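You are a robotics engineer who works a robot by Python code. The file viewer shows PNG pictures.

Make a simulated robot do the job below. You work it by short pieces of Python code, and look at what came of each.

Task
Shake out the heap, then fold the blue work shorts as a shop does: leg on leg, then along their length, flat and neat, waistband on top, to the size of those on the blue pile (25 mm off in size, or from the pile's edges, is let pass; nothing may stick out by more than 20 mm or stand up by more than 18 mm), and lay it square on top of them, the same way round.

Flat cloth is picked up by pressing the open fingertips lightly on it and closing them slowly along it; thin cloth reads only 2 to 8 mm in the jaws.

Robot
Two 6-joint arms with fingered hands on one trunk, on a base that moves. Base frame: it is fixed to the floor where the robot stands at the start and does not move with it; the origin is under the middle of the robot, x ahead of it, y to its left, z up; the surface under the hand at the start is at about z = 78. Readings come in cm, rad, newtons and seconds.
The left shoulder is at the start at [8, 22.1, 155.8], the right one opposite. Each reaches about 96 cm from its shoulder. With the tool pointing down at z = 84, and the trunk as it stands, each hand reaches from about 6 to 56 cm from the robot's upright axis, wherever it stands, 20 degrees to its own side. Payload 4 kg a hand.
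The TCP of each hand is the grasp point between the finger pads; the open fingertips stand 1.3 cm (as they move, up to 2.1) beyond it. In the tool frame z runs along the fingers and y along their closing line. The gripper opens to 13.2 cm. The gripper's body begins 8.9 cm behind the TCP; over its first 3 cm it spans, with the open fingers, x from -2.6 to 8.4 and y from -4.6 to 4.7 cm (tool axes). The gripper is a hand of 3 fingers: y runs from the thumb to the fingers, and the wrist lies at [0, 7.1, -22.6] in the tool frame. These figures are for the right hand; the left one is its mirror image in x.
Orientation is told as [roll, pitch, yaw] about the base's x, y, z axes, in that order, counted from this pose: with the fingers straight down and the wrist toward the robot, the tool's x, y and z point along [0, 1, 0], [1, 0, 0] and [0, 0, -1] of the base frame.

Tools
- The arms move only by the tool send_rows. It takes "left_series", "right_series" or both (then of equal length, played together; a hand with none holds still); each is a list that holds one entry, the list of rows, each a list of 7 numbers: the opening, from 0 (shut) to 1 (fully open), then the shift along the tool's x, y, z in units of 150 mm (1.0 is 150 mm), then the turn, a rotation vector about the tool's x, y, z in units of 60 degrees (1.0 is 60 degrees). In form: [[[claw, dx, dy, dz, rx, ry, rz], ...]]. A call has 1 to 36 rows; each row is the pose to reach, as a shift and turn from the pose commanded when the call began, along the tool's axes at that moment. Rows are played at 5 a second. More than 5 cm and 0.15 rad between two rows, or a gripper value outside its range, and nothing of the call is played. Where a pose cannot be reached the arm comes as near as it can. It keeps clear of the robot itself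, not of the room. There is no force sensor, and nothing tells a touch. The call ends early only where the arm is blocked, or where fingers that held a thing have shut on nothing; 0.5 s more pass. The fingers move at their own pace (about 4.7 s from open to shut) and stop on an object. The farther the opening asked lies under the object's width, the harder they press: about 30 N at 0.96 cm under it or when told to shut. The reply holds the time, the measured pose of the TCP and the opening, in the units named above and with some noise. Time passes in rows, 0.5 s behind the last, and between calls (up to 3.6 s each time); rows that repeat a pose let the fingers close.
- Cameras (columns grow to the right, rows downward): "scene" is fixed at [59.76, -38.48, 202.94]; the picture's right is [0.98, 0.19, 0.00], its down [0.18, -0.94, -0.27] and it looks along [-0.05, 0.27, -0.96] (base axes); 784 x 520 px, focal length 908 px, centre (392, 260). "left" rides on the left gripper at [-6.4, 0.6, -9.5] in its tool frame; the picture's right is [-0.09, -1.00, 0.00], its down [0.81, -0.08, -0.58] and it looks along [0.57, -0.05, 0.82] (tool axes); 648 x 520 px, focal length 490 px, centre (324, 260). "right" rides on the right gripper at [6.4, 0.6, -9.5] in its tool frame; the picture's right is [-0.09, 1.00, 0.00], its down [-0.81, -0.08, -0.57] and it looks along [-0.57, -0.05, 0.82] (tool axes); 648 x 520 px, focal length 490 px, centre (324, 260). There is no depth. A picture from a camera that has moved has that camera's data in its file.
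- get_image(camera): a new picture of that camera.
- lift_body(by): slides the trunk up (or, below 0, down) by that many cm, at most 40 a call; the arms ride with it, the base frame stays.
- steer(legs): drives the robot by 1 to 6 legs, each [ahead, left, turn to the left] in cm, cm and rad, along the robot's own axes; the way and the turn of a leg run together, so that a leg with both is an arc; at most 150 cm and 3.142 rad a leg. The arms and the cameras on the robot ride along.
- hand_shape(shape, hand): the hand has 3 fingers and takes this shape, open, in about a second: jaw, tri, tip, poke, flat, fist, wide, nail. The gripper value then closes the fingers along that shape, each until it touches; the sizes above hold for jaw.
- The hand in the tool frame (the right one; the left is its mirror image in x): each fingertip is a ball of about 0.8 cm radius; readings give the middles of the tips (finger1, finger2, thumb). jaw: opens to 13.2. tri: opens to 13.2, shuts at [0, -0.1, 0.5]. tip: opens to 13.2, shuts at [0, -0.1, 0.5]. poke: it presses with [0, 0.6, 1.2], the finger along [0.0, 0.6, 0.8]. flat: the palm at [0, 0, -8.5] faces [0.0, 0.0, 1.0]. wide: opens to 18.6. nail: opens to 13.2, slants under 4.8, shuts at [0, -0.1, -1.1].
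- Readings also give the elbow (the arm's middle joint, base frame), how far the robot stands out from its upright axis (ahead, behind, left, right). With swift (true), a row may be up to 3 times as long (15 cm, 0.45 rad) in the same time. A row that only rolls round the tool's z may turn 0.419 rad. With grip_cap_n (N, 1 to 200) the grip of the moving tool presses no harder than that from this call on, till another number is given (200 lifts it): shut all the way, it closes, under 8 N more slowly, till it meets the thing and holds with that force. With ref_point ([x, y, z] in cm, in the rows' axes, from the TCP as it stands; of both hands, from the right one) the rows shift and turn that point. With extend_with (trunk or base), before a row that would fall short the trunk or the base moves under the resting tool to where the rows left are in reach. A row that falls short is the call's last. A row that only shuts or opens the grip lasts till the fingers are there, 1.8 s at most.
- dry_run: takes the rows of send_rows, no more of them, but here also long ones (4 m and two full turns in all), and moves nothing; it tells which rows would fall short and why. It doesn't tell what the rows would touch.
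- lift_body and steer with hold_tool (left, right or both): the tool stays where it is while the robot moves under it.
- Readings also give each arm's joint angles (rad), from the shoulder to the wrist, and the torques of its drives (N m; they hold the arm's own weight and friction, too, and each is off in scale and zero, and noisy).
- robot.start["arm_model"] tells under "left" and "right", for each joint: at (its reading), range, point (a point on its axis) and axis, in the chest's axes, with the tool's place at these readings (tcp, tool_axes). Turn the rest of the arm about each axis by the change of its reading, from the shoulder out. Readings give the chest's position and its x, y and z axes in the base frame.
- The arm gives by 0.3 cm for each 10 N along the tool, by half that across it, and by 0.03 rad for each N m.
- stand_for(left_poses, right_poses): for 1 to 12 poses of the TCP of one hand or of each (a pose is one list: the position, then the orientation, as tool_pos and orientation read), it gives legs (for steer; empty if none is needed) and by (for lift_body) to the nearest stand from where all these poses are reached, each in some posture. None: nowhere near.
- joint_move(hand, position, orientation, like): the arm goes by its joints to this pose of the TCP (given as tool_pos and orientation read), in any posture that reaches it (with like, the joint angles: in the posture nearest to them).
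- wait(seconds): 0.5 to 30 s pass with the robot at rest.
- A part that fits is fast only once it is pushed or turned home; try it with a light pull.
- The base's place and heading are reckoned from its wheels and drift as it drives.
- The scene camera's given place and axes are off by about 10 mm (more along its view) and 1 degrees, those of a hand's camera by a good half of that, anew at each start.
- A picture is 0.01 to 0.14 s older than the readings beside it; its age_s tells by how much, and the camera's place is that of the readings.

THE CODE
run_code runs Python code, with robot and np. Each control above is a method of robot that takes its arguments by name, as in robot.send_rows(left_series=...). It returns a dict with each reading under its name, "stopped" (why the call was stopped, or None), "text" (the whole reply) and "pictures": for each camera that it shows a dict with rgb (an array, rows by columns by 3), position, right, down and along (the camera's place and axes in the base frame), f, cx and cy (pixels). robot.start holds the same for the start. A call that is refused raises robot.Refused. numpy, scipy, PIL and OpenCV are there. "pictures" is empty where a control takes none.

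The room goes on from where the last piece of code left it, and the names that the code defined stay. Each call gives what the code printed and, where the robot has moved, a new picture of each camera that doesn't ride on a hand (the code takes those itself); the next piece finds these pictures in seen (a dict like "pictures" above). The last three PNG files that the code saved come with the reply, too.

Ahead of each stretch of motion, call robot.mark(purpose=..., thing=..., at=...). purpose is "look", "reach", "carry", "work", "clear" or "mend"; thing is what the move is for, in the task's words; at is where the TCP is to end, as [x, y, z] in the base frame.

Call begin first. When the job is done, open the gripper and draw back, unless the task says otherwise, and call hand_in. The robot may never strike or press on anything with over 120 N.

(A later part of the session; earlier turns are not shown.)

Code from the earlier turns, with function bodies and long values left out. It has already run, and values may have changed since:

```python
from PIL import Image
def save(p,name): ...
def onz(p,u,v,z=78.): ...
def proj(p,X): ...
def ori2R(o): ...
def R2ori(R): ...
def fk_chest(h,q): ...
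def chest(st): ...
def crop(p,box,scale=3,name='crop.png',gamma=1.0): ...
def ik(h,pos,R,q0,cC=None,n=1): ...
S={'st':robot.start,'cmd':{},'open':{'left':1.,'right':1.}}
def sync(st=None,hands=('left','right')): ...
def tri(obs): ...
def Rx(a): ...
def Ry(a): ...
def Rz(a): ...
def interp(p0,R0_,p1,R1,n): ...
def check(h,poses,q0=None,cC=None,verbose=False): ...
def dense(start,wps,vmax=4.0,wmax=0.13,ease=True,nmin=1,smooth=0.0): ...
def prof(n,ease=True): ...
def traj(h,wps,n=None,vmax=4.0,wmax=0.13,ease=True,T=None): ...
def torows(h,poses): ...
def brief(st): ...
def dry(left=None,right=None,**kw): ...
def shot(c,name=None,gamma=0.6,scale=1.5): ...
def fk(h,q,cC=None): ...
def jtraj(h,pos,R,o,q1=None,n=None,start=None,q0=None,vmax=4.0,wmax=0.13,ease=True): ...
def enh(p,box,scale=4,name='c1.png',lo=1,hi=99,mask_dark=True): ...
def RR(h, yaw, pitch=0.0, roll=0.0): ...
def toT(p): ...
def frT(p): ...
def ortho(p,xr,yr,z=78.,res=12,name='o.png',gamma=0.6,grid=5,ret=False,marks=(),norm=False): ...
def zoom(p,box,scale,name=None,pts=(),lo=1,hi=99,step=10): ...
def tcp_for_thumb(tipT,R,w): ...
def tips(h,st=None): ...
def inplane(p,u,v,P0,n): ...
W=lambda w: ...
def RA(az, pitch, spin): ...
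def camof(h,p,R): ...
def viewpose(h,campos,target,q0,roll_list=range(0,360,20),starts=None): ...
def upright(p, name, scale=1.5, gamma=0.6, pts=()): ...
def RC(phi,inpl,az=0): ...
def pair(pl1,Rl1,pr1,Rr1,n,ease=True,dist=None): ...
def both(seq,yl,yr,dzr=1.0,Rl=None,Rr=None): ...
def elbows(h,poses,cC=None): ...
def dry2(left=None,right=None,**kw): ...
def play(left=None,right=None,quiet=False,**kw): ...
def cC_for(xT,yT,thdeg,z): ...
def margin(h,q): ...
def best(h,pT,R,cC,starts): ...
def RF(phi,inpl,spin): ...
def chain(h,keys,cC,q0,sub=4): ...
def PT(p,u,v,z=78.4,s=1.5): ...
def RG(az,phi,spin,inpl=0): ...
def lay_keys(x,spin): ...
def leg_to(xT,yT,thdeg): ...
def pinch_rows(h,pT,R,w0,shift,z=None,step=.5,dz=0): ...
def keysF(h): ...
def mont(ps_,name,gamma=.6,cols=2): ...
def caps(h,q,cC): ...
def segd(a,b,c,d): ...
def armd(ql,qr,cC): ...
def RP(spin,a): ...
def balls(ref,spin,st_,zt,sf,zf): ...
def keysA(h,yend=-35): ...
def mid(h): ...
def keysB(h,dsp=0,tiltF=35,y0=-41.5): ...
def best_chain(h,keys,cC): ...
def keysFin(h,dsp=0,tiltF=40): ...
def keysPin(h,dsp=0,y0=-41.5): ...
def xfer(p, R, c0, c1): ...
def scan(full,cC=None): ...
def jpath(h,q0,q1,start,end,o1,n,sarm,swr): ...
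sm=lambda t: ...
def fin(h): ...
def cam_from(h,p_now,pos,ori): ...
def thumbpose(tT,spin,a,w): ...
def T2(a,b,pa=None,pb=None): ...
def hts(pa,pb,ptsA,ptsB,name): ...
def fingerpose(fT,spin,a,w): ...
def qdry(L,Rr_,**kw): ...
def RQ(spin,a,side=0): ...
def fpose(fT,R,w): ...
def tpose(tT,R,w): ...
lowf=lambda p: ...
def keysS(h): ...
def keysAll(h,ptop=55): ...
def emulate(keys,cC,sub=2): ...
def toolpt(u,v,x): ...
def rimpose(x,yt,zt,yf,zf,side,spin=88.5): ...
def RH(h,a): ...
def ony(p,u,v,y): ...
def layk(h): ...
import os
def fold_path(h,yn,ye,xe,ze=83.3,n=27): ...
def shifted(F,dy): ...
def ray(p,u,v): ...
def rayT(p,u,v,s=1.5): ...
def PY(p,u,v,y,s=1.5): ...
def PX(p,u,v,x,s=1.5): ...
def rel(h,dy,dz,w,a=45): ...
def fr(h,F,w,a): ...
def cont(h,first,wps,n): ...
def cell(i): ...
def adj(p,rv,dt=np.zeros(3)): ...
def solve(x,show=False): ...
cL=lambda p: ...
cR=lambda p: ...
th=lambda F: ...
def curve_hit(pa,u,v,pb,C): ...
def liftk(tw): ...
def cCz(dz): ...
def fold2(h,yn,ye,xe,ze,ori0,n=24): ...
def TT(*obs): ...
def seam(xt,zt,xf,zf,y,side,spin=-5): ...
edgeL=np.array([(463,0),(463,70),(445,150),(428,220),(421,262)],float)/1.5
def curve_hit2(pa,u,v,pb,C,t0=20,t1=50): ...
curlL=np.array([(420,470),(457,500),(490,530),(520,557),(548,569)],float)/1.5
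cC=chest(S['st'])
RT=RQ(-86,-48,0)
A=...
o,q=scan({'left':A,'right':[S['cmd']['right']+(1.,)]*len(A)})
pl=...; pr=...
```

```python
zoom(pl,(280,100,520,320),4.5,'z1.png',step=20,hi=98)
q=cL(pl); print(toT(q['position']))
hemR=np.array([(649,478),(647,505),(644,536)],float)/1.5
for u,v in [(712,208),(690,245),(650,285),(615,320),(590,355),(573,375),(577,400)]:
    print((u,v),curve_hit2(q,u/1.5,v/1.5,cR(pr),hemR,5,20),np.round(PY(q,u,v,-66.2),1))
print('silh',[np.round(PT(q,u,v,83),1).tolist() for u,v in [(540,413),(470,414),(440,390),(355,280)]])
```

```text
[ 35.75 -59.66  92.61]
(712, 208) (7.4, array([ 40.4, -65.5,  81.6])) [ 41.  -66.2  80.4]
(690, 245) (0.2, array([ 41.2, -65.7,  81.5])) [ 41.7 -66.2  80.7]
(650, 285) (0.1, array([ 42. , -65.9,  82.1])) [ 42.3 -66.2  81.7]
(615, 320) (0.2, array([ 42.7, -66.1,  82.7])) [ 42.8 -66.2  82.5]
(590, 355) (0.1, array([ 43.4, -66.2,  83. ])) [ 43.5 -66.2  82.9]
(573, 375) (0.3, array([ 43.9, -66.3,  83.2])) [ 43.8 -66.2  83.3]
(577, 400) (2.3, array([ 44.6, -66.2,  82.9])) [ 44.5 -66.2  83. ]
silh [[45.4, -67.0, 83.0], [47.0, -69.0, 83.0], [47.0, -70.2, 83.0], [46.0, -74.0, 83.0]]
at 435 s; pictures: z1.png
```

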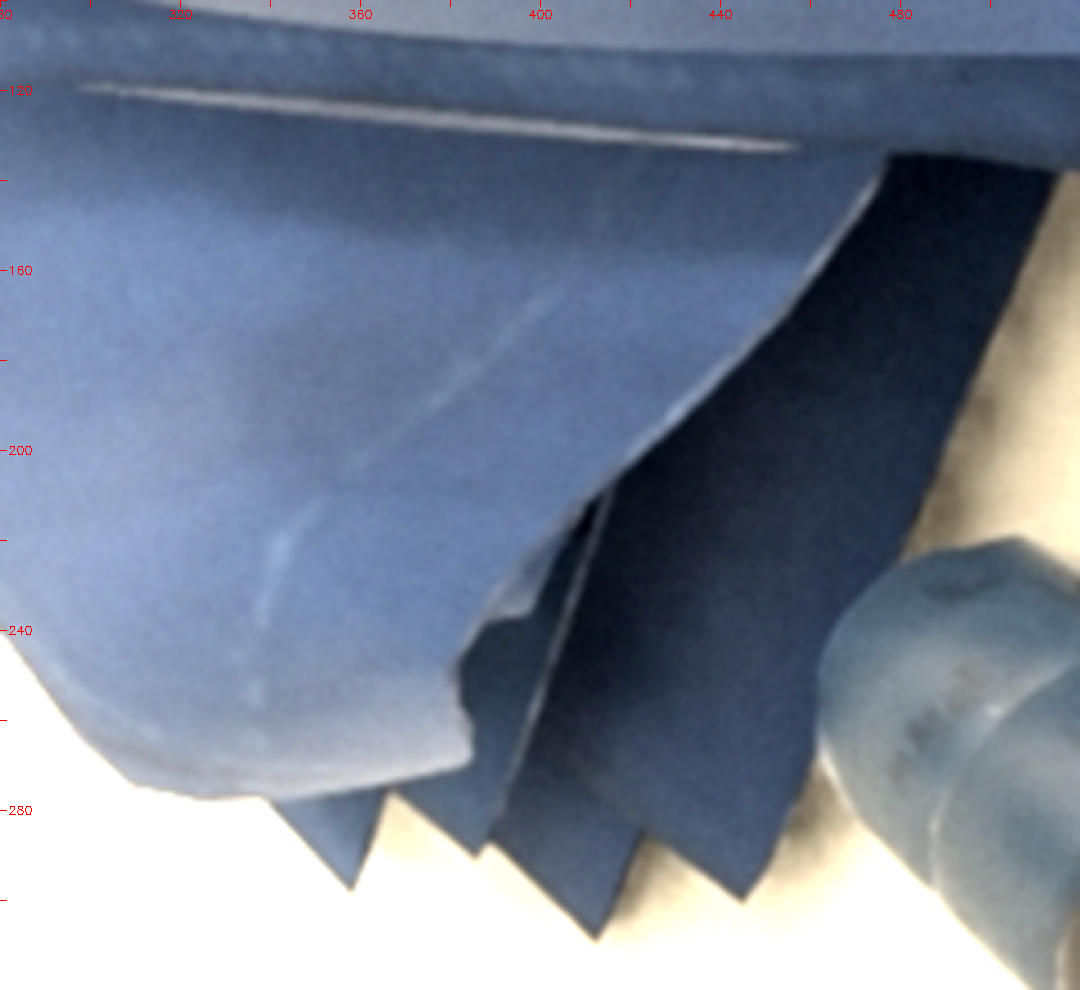

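```python
A=[tpose(np.array(F),RT,5.5) for F in [(42.7,-63.9,82.4),(43.3,-64.4,82.15),(43.6,-64.9,81.9),(43.65,-65.6,81.8),(43.65,-66.4,81.8),(43.6,-67.2,81.8),(43.6,-67.9,81.85)]]
if dry2(A,None):
    st=play(A,None); pl=shot('left','b_l'); pr=shot('right','b_r'); print(tips('left'),st['left_fingertips'])
```

```text
t 437.0 stopped None base [-0.62, -39.94, -1.064] chest z 150.09
  left [49.1, -66.33, 84.94] [0.003, -0.833, -1.422] w 5.46 q [ 0.42 -0.18  0.    1.65  0.09 -1.38 -0.79]
  right [25.07, -70.27, 103.16] [0.004, 0.0, 1.621] w 13.2 q [-0.93  0.14  0.    1.91 -0.71 -1.82 -2.02]
[[ 42.79 -72.82  87.2 ]
 [ 45.18 -72.6   87.22]
 [ 43.68 -67.78  81.98]] [[-1.19, 3.55, 0.54], [1.21, 3.53, 0.49], [0.05, -3.66, 0.38]]
at 437 s; pictures: scene, b_l.png, b_r.png
```

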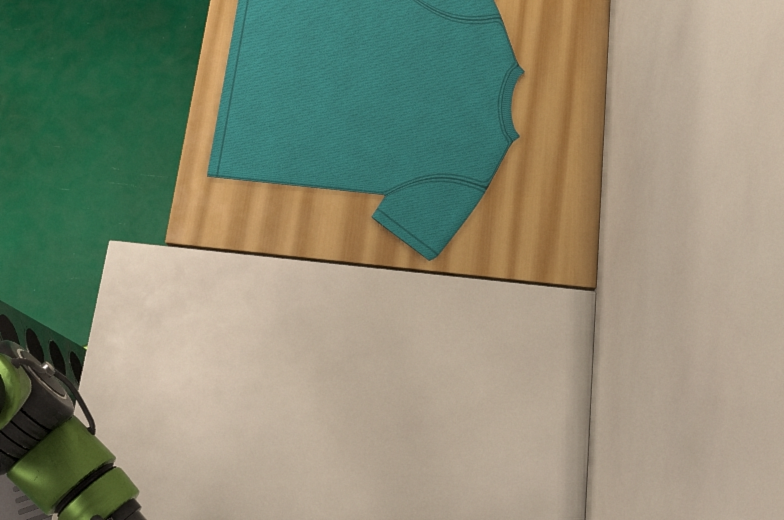

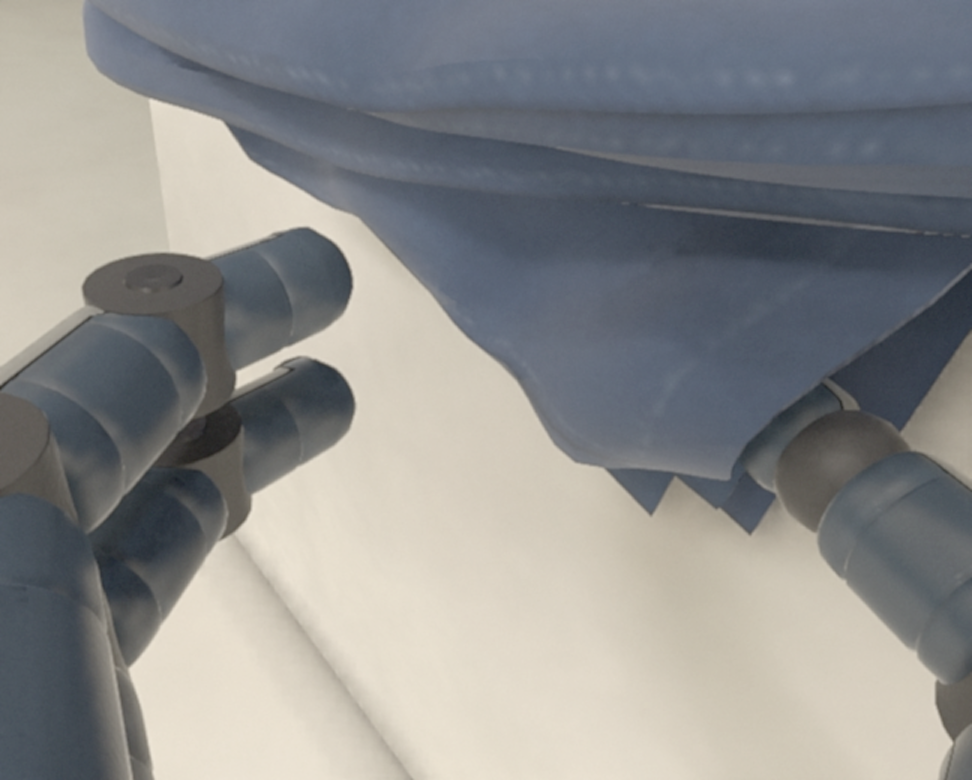

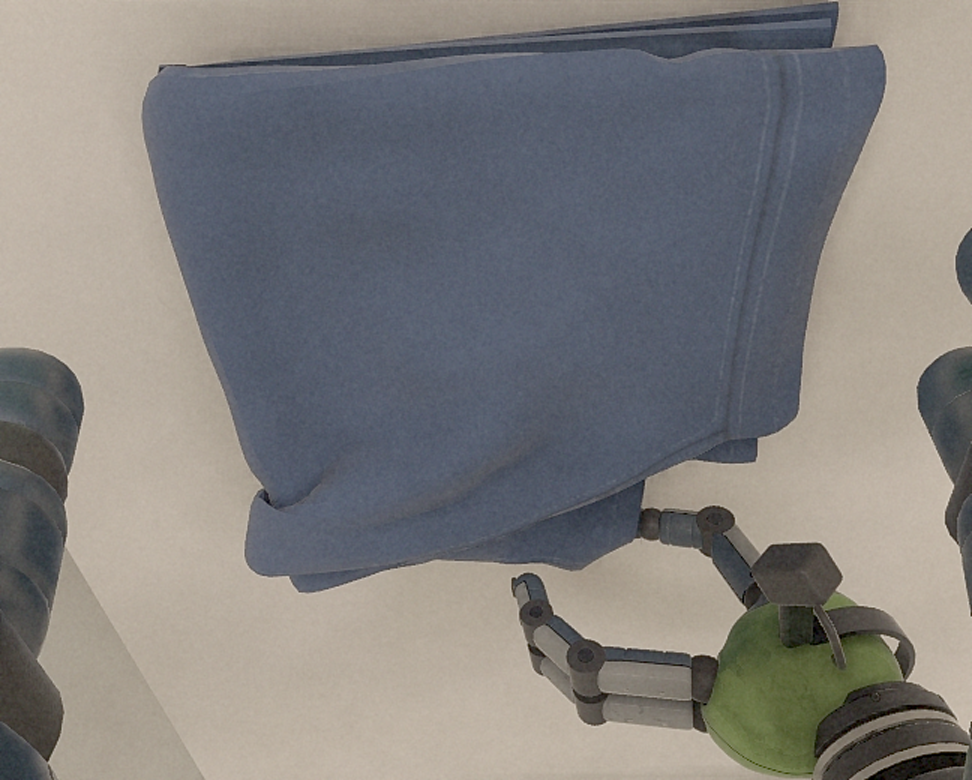

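```python
A=[tpose(np.array(F),RT,5.5) for F in [(43.7,-68.3,81.85),(44.2,-68.6,81.9),(44.9,-68.6,82.0),(45.6,-68.5,82.2),(46.3,-68.3,82.45),(46.8,-68.1,82.7)]]
if dry2(A,None):
    st=play(A,None); pl=shot('left','b_l'); pr=shot('right','b_r'); print(tips('left'),st['left_fingertips'])
```

```text
t 438.8 stopped None base [-0.62, -39.94, -1.064] chest z 150.09
  left [52.28, -66.34, 85.63] [-0.002, -0.834, -1.421] w 5.46 q [ 0.48 -0.11  0.    1.61  0.1  -1.4  -0.85]
  right [25.08, -70.29, 103.15] [0.004, 0.0, 1.621] w 13.2 q [-0.93  0.14  0.    1.91 -0.71 -1.82 -2.02]
[[ 45.96 -73.07  87.9 ]
 [ 48.35 -72.85  87.91]
 [ 46.84 -68.04  82.66]] [[-1.19, 3.55, 0.54], [1.21, 3.53, 0.49], [0.05, -3.66, 0.38]]
at 439 s; pictures: scene, b_l.png, b_r.png
```

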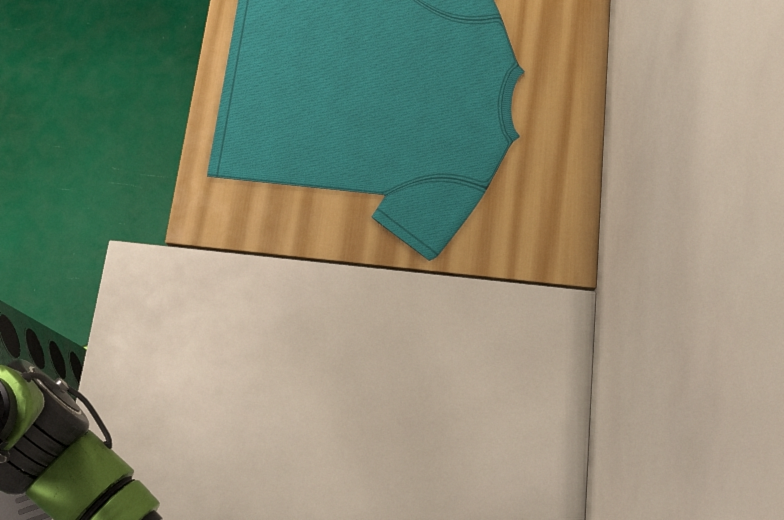

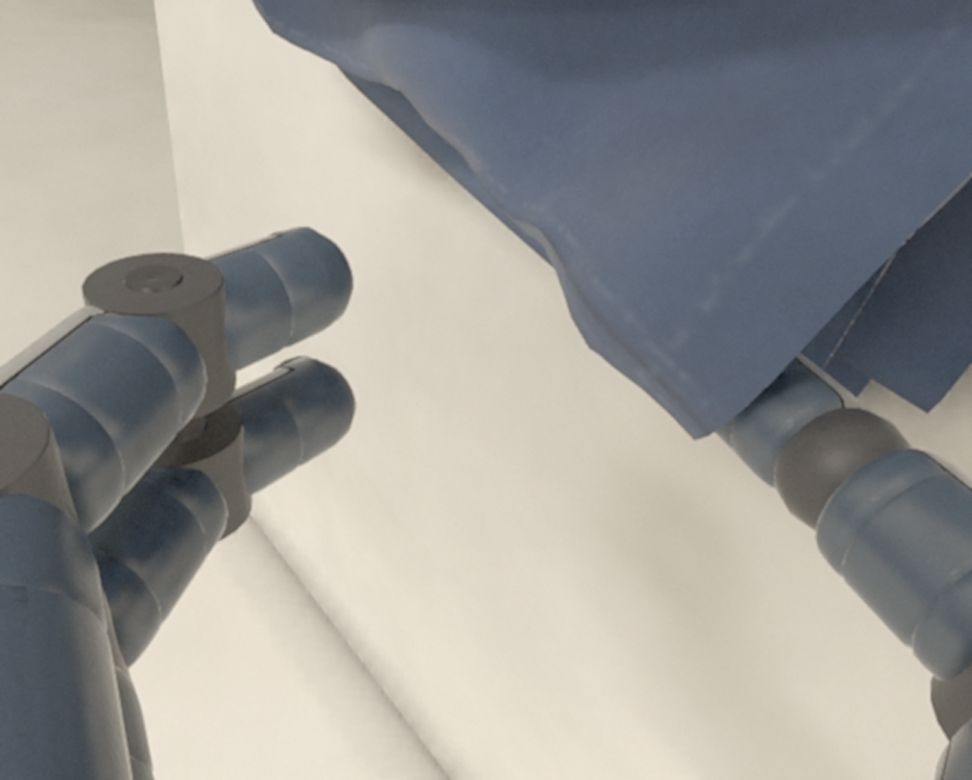

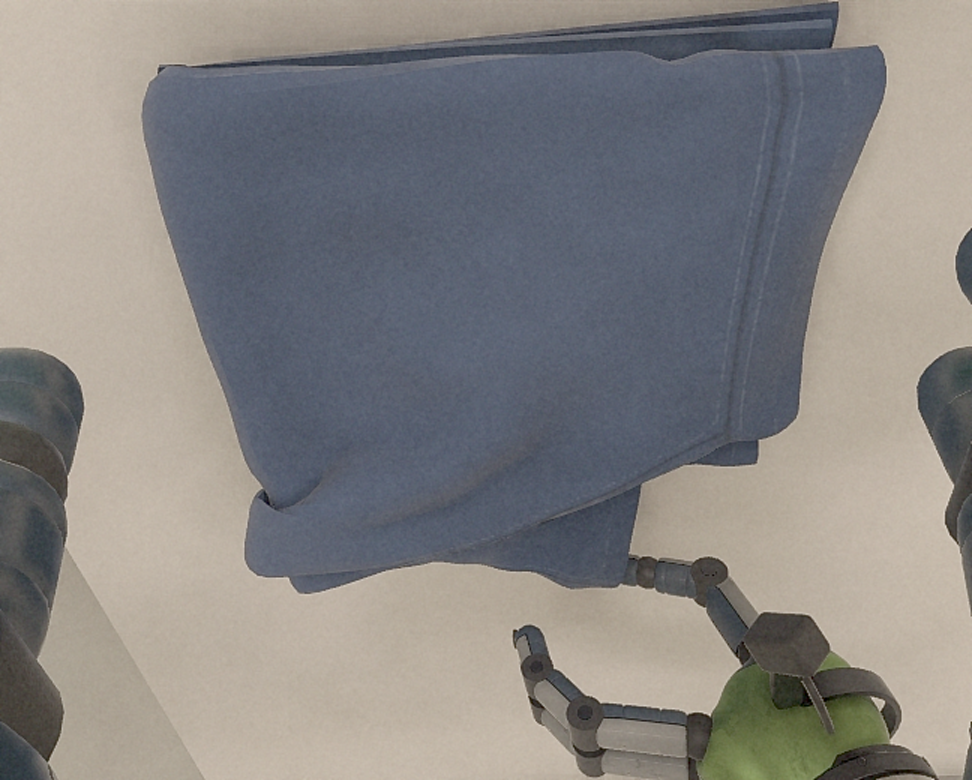

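```python
print('corner',TT(('L',pl,697/1.5,438/1.5),('R',pr,622/1.5,585/1.5)))
A=[tpose(np.array(F),RQ(-86,a,0),w) for F,a,w in [((46.5,-68.2,82.4),-47,5.3),((46.1,-68.4,82.15),-46,4.8),((45.8,-68.6,82.1),-44,4.25),((45.7,-68.7,82.1),-42,3.7),((45.7,-68.7,82.1),-40,3.15),((45.7,-68.7,82.1),-39,2.6),((45.7,-68.7,82.15),-39,2.05),((45.7,-68.7,82.2),-40,1.5),((45.7,-68.7,82.25),-41,.95),((45.7,-68.7,82.3),-42,.4)]]
A+=[(A[-1][0],A[-1][1],0.)]*2
for p,R,o in A[::2]:
    w=o*13.18; print([np.round(toT(p+R@np.array(f)),1).tolist() for f in ([-1.2,w/2+.8,.5],[1.2,w/2+.8,.5],[0,-w/2-.9,.4])])
if dry2(A,None):
    st=play(A,None); pl=shot('left','b_l'); pr=shot('right','b_r'); print(tips('left'),st['left_fingertips'])
```

```text
corner (array([ 47.3, -67.7,  84. ]), array([ 7., -3., -1.,  2.]))
[[45.6, -73.1, 87.5], [48.0, -72.9, 87.5], [46.5, -68.2, 82.4]]
[[44.9, -73.0, 86.2], [47.3, -72.8, 86.2], [45.8, -68.6, 82.1]]
[[44.8, -72.5, 85.2], [47.2, -72.4, 85.2], [45.7, -68.7, 82.1]]
[[44.7, -71.7, 84.4], [47.1, -71.6, 84.4], [45.7, -68.7, 82.2]]
[[44.6, -70.8, 83.9], [47.0, -70.7, 83.9], [45.7, -68.7, 82.3]]
[[44.6, -70.2, 83.5], [47.0, -70.1, 83.5], [45.7, -68.8, 82.4]]
t 441.7 stopped None base [-0.62, -39.94, -1.064] chest z 150.09
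  left [50.96, -65.48, 83.34] [-0.002, -0.733, -1.419] w 0.48 q [ 0.43 -0.11  0.    1.57  0.03 -1.44 -0.79]
  right [25.09, -70.29, 103.14] [0.004, 0.0, 1.621] w 13.2 q [-0.93  0.14  0.    1.91 -0.71 -1.82 -2.02]
[[ 44.58 -69.91  83.42]
 [ 46.89 -69.82  83.58]
 [ 45.77 -69.    83.03]] [[-1.17, 0.48, 0.33], [1.14, 0.65, 0.26], [0.09, -0.39, 0.06]]
at 442 s; pictures: scene, b_l.png, b_r.png
```

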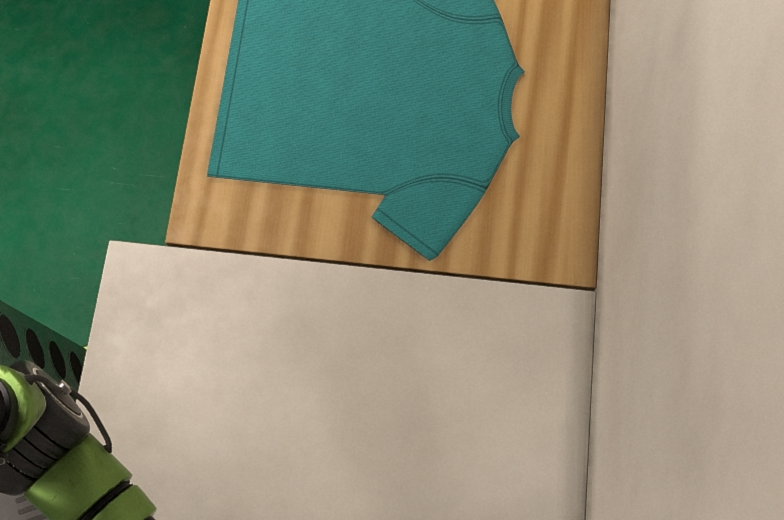

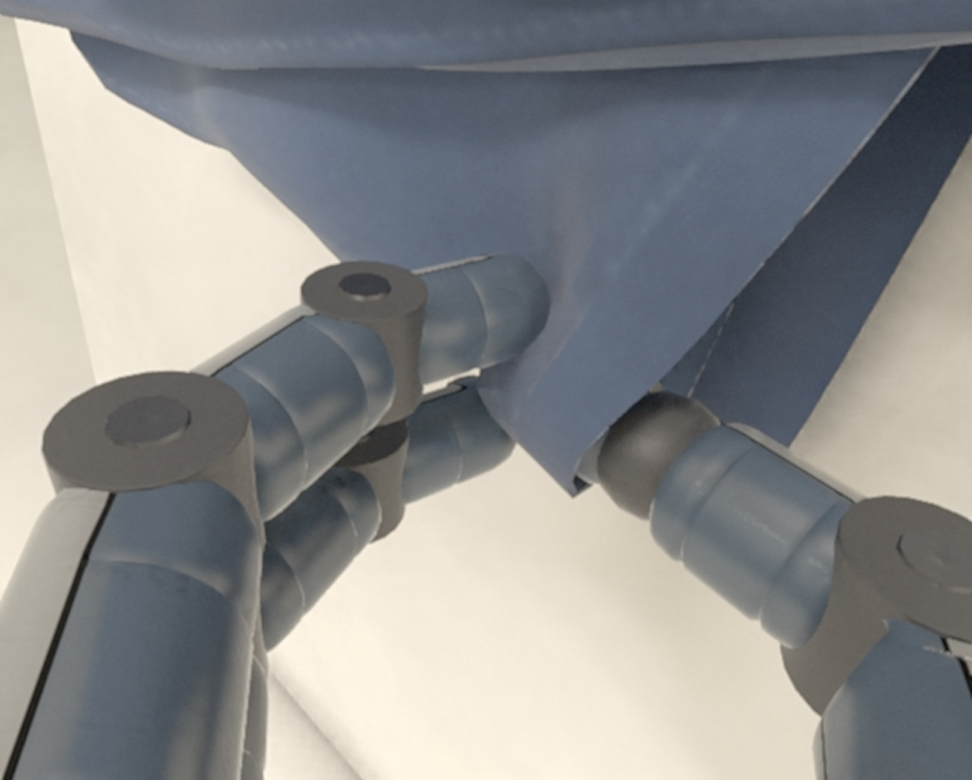

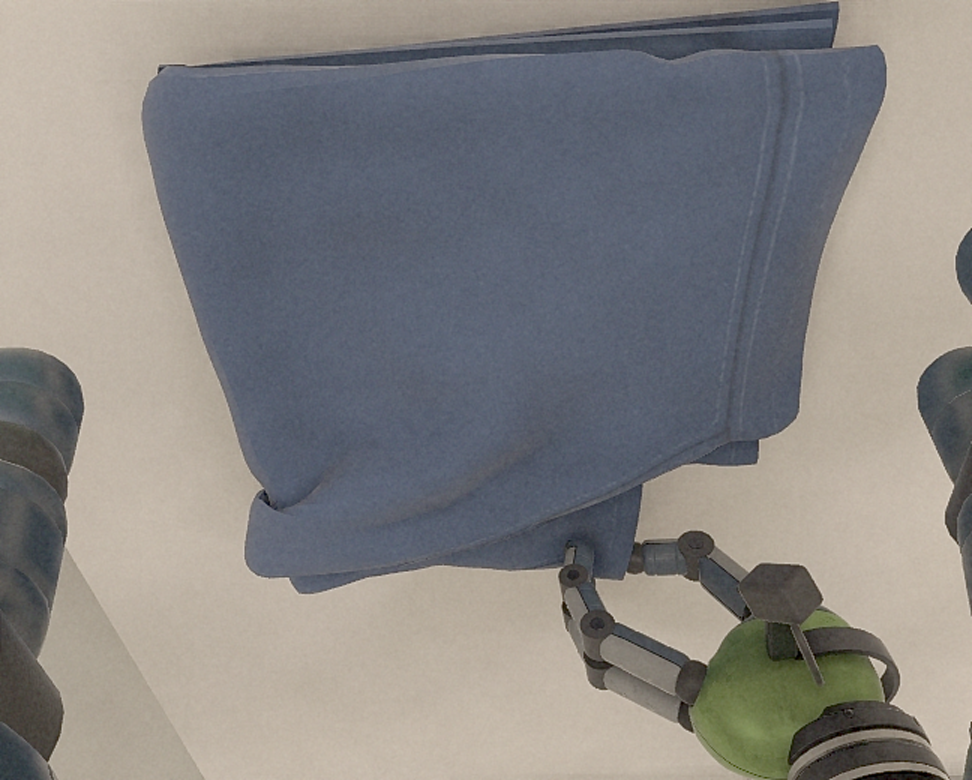

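```python
p0=toT(S['cmd']['left'][0]); R=S['cmd']['left'][1]
A=traj('left',[(frT(p0+[2.6,-.1,-.2]),R,0.)],n=6)
if dry2(A,None):
    robot.mark(purpose='mend',thing='blue work shorts (draw the leg out to the width of the pile)',at=np.round(A[-1][0],1).tolist())
    st=play(A,None); pl=shot('left','b_l'); pr=shot('right','b_r'); print(tips('left'))
```

```text
t 443.3 stopped None base [-0.62, -39.94, -1.064] chest z 150.09
  left [53.58, -65.37, 83.12] [-0.004, -0.735, -1.419] w 0.46 q [ 0.48 -0.05  0.    1.51  0.03 -1.43 -0.84]
  right [25.08, -70.29, 103.14] [0.004, 0.0, 1.621] w 13.2 q [-0.93  0.14  0.    1.91 -0.71 -1.82 -2.02]
[[ 47.2  -70.01  83.2 ]
 [ 49.51 -69.92  83.36]
 [ 48.39 -69.09  82.81]]
at 444 s; pictures: scene, b_l.png, b_r.png
```

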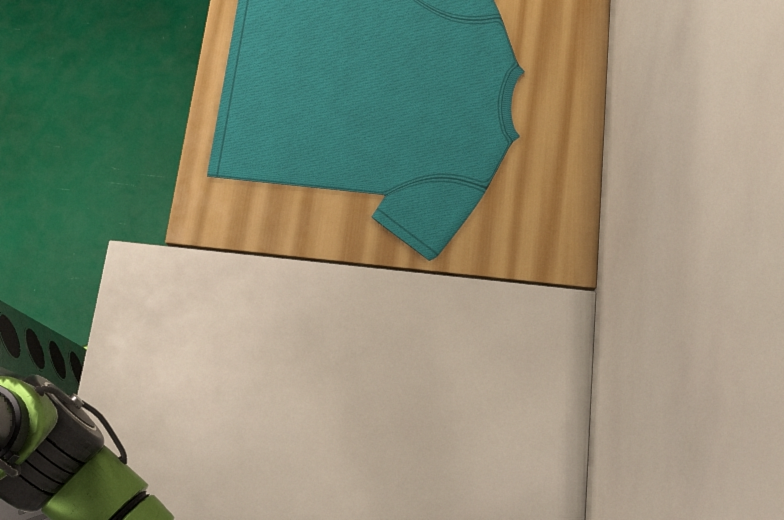

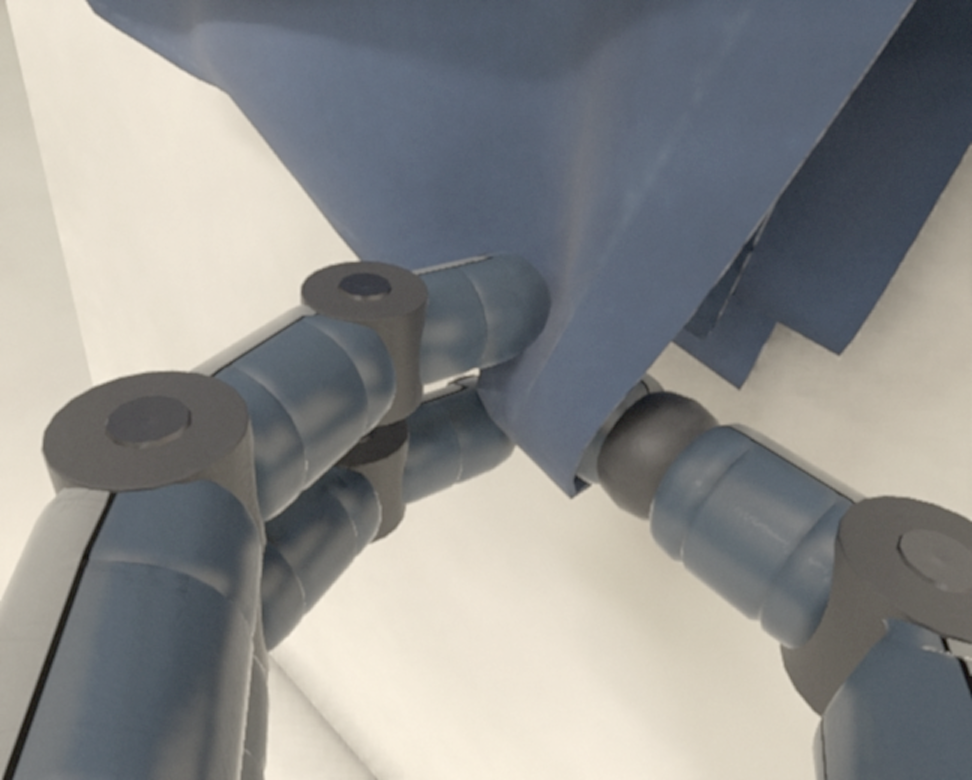

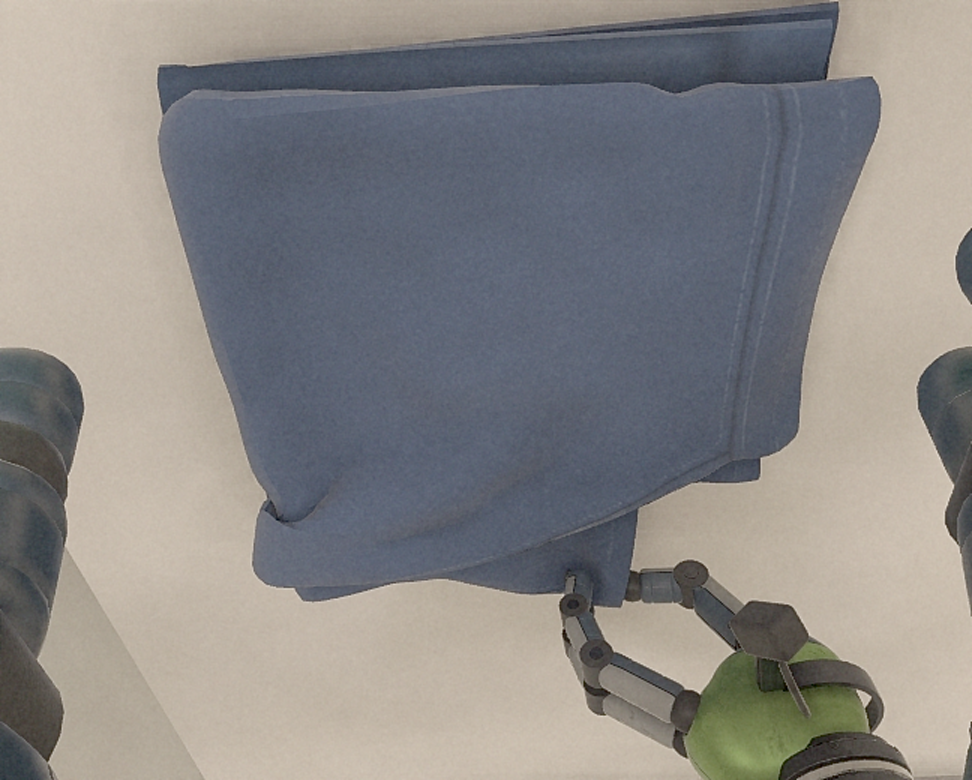

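```python
q=cR(pr)
for n_,(u,v,z) in {'near rim':(873,77,82.2),'near mid':(520,86,82.7),'near nose':(190,92,82.5),'pile rim':(833,20,80.4),'pile nose':(160,67,80.4),'pile mid':(500,50,80.5),'nose':(160,140,82.8),'ear':(268,585,86)}.items(): print(n_,np.round(PT(q,u,v,z),1))
RP0=RQ(84,0,0)
B=traj('right',[(frT([23.5,-74.2,90]),RP0,W(10.3)),(frT([24,-74.6,85.5]),RP0,W(10)),(frT([24,-74.6,84.05]),RP0,W(10))],n=13,T=[6,3,2.5])
A=[S['cmd']['left']+(0.,)]*len(B)
o,q=scan({'left':A,'right':B}); print(o[:,0].min(),o[:,1].max(),np.round(q['right'],2))
if dry2(None,B):
    robot.mark(purpose='mend',thing='blue work shorts (square them on the pile)',at=np.round(B[-1][0],1).tolist())
    st=play(None,B); pr=shot('right','b_r'); print(tips('right'),st['right_fingertips'],toT(np.array(st['right_tool_pos'])),st['right_joint torques'])
```

```text
near rim [ 21.  -57.5  82.2]
near mid [ 19.7 -71.1  82.7]
near nose [ 18.5 -83.8  82.5]
pile rim [ 19.1 -58.6  80.4]
pile nose [ 17.8 -85.6  80.4]
pile mid [ 18.7 -71.7  80.5]
nose [ 20.1 -85.5  82.8]
ear [ 42.6 -86.7  86. ]
10.736146860323522 1.2453288992152412e-08 [-0.89  0.26  0.    1.18 -0.7  -1.38 -1.6 ]
t 448.9 stopped None base [-0.62, -39.94, -1.064] chest z 150.09
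  left [53.58, -65.37, 83.11] [-0.002, -0.733, -1.419] w 0.46 q [ 0.48 -0.05  0.    1.51  0.03 -1.43 -0.84]
  right [29.76, -72.47, 84.09] [0.0, 0.0, 1.541] w 9.98 q [-0.9   0.25  0.    1.2  -0.7  -1.39 -1.59]
[[ 23.45 -68.71  83.58]
 [ 25.91 -68.9   83.6 ]
 [ 23.31 -80.39  83.66]] [[1.2, 5.76, 0.51], [-1.27, 5.84, 0.49], [0.08, -5.86, 0.43]] [ 24.02 -74.57  84.09] [0.2, 14.26, 0.37, 8.62, -0.76, 0.25, 0.09]
at 449 s; pictures: scene, b_r.png
```

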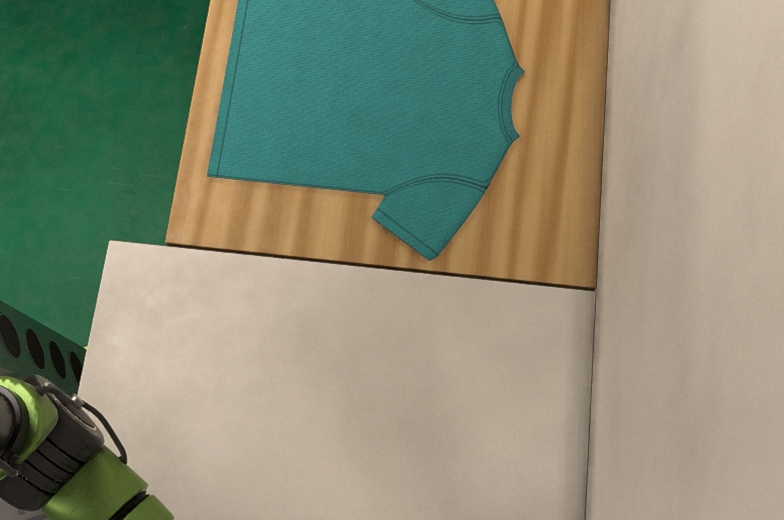

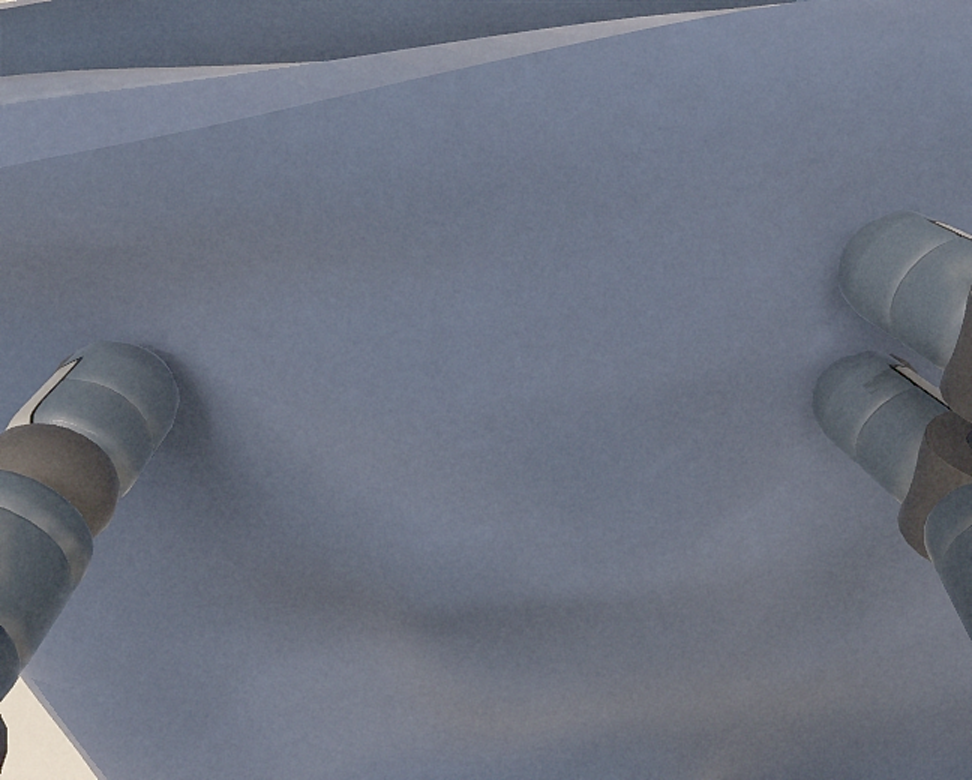

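```python
B=[(frT([24,-74.6,83.75]),RP0,W(10)),(frT([24,-74.6,83.5]),RP0,W(10))]
st=play(None,B,quiet=True); print(tips('right'),st['right_fingertips'],toT(np.array(st['right_tool_pos'])),st['right_joint torques']); pr=shot('right','b_r')
```

```text
[[ 23.38 -69.53  83.06]
 [ 25.77 -69.78  83.07]
 [ 23.49 -79.72  83.15]] [[1.18, 4.95, 0.53], [-1.22, 4.96, 0.52], [0.0, -5.17, 0.44]] [ 24.03 -74.58  83.59] [-0.49, 13.35, 0.34, 7.35, -0.57, 0.25, 0.12]
at 451 s; pictures: scene, b_r.png
```

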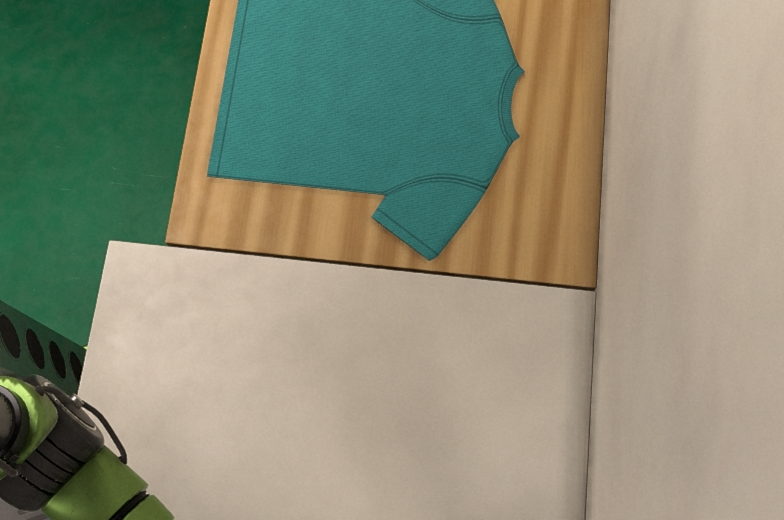

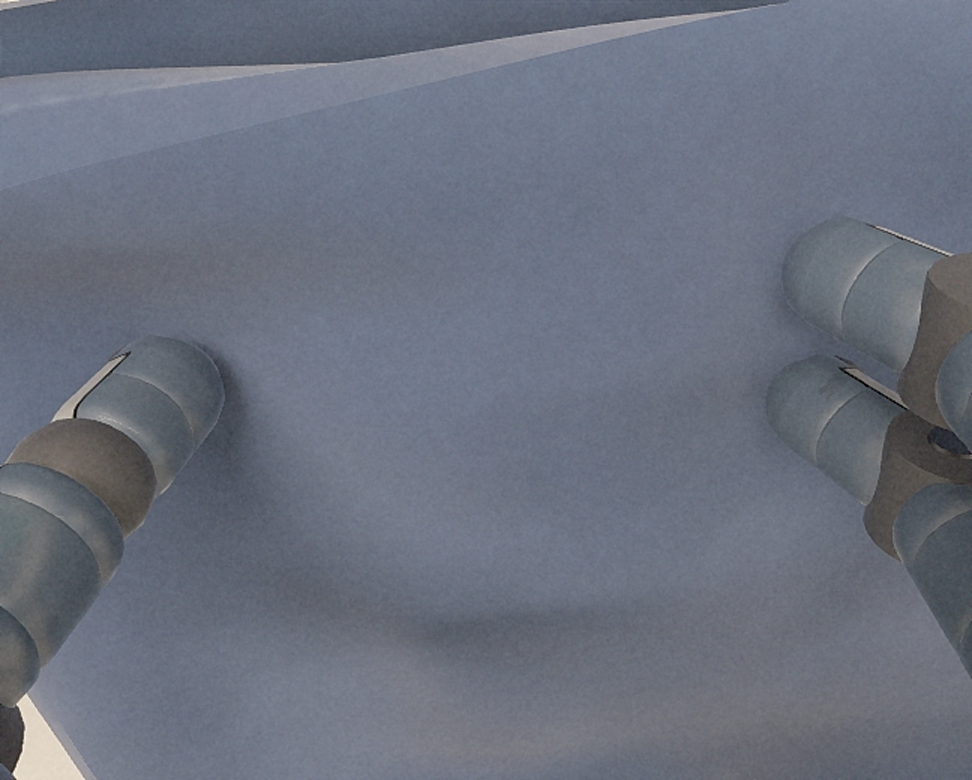

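```python
print(S['st']['right_gripper_width']); w0=S['st']['right_gripper_width']
E0=pr
B=[(frT([24,-74.6,83.2]),RP0,W(10))]+[(frT([24-.8*s_,-74.6+.08*s_,83.2]),RQ(84+4*s_,0,0),W(10)) for s_ in (.15,.45,.8,1.)]
st=play(None,B,quiet=True); print(tips('right'),st['right_fingertips'],toT(np.array(st['right_tool_pos'])),st['right_gripper_width'],st['left_gripper_width']); pr=shot('right','b_r'); pl=shot('left','b_l')
for P_,nm in ((E0,'before'),(pr,'after')):
    ortho(cR(P_),(15,35),(-88,-60),z=82.7,res=24,name=nm+'.png')
Image.fromarray(np.hstack([np.array(Image.open('before.png')),np.array(Image.open('after.png'))])).save('o3.png'); os.remove('before.png'); os.remove('after.png')
```

```text
8.56
[[ 22.41 -69.53  82.86]
 [ 24.81 -69.61  82.89]
 [ 23.19 -79.69  82.98]] [[1.18, 4.95, 0.53], [-1.22, 4.96, 0.52], [0.0, -5.17, 0.44]] [ 23.39 -74.52  83.41] 8.5 0.46
at 456 s; pictures: scene, b_r.png, b_l.png, o3.png
```

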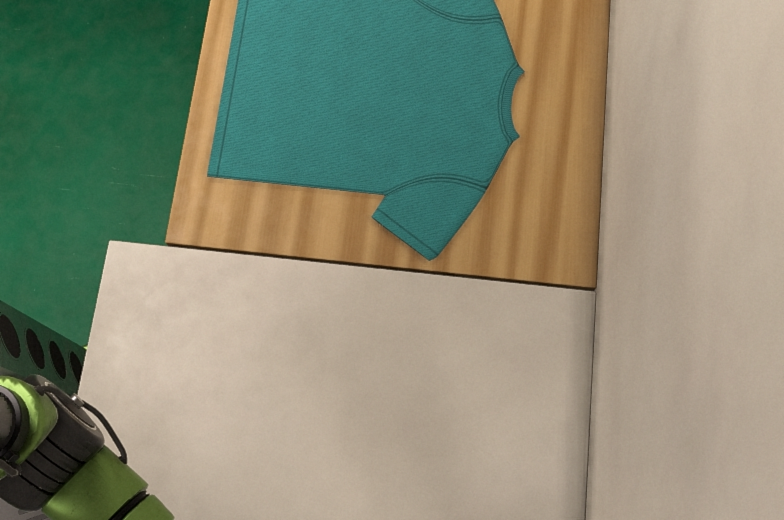

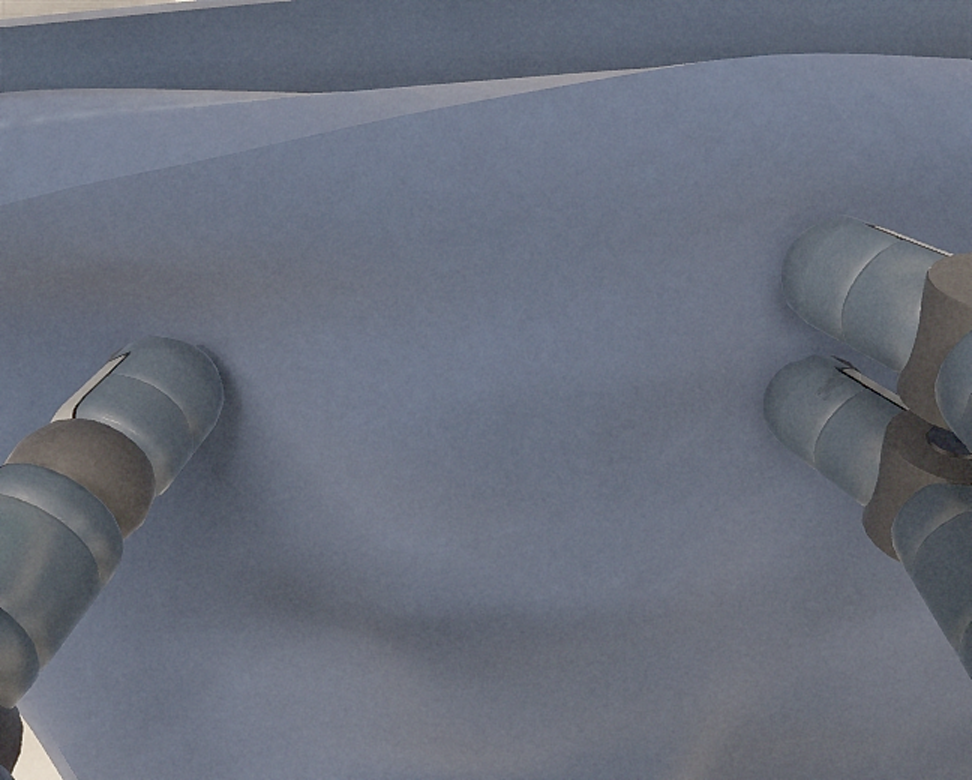

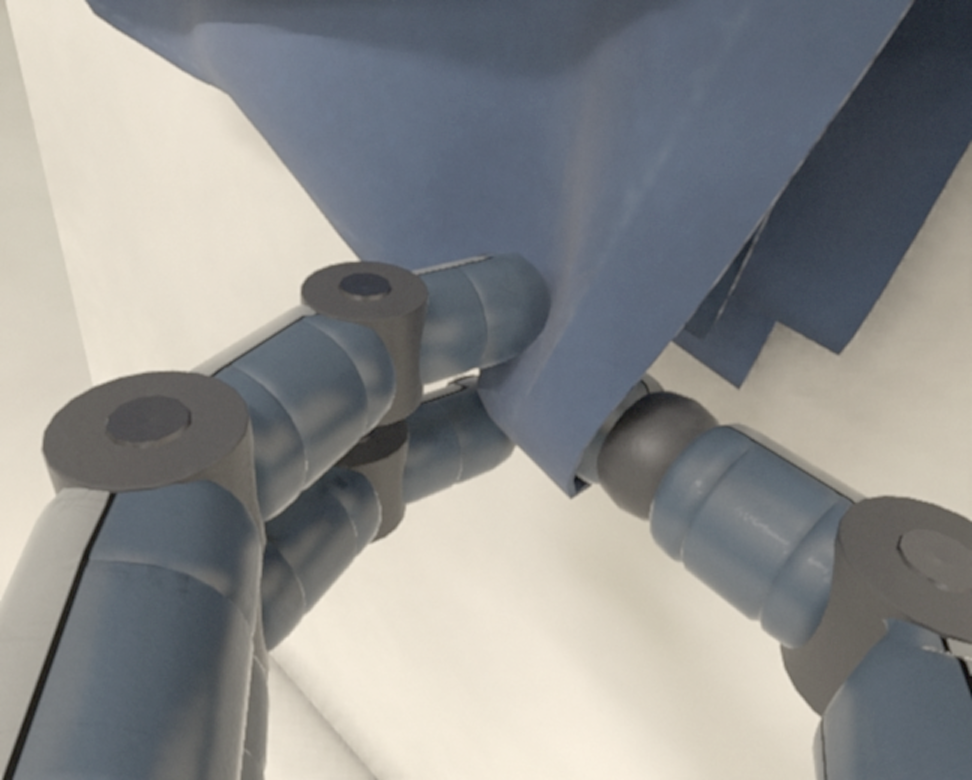

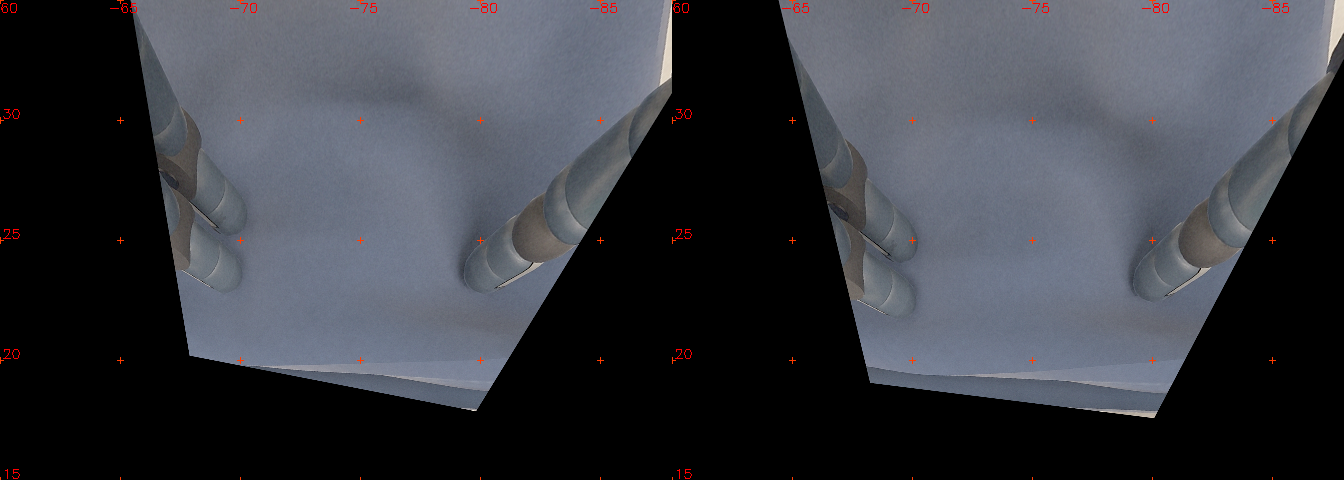

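```python
pl=shot('left','l.png'); pr=shot('right','r.png'); ps=shot('scene','s.png')
st=S['st']
for h in ('left','right'):
    print(h,toT(np.array(st[h+'_tool_pos'])),tips(h).round(1),np.round(st[h+'_joint angles'],2), S['open'][h]*13.18)
print(toT(np.array(pl['position'])),toT(np.array(pr['position'])))
print([k for k in st])
```

```text
left [ 48.32 -69.34  83.12] [[ 47.2 -70.   83.2]
 [ 49.5 -69.9  83.4]
 [ 48.4 -69.1  82.8]] [ 0.48 -0.05  0.    1.51  0.03 -1.43 -0.84] 0.0
right [ 23.39 -74.52  83.41] [[ 22.4 -69.5  82.9]
 [ 24.8 -69.6  82.9]
 [ 23.2 -79.7  83. ]] [-0.89  0.22  0.    1.22 -0.7  -1.33 -1.64] 10.0
[ 41.68 -63.85  90.58] [ 17.02 -73.76  92.95]
['stopped', 'text', 't', 'left_tool_pos', 'left_orientation', 'left_gripper_width', 'left_shape', 'left_fingertips', 'left_joint angles', 'left_joint torques', 'left_elbow', 'right_tool_pos', 'right_orientation', 'right_gripper_width', 'right_shape', 'right_fingertips', 'right_joint angles', 'right_joint torques', 'right_elbow', "right joints allow a turn about the tool's z of", 'trunk travel left (down, up)', 'robot x, y, heading', 'stands out', 'chest position', 'chest axes', 'pictures']
at 456 s; pictures: l.png.png, r.png.png, s.png.png
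```

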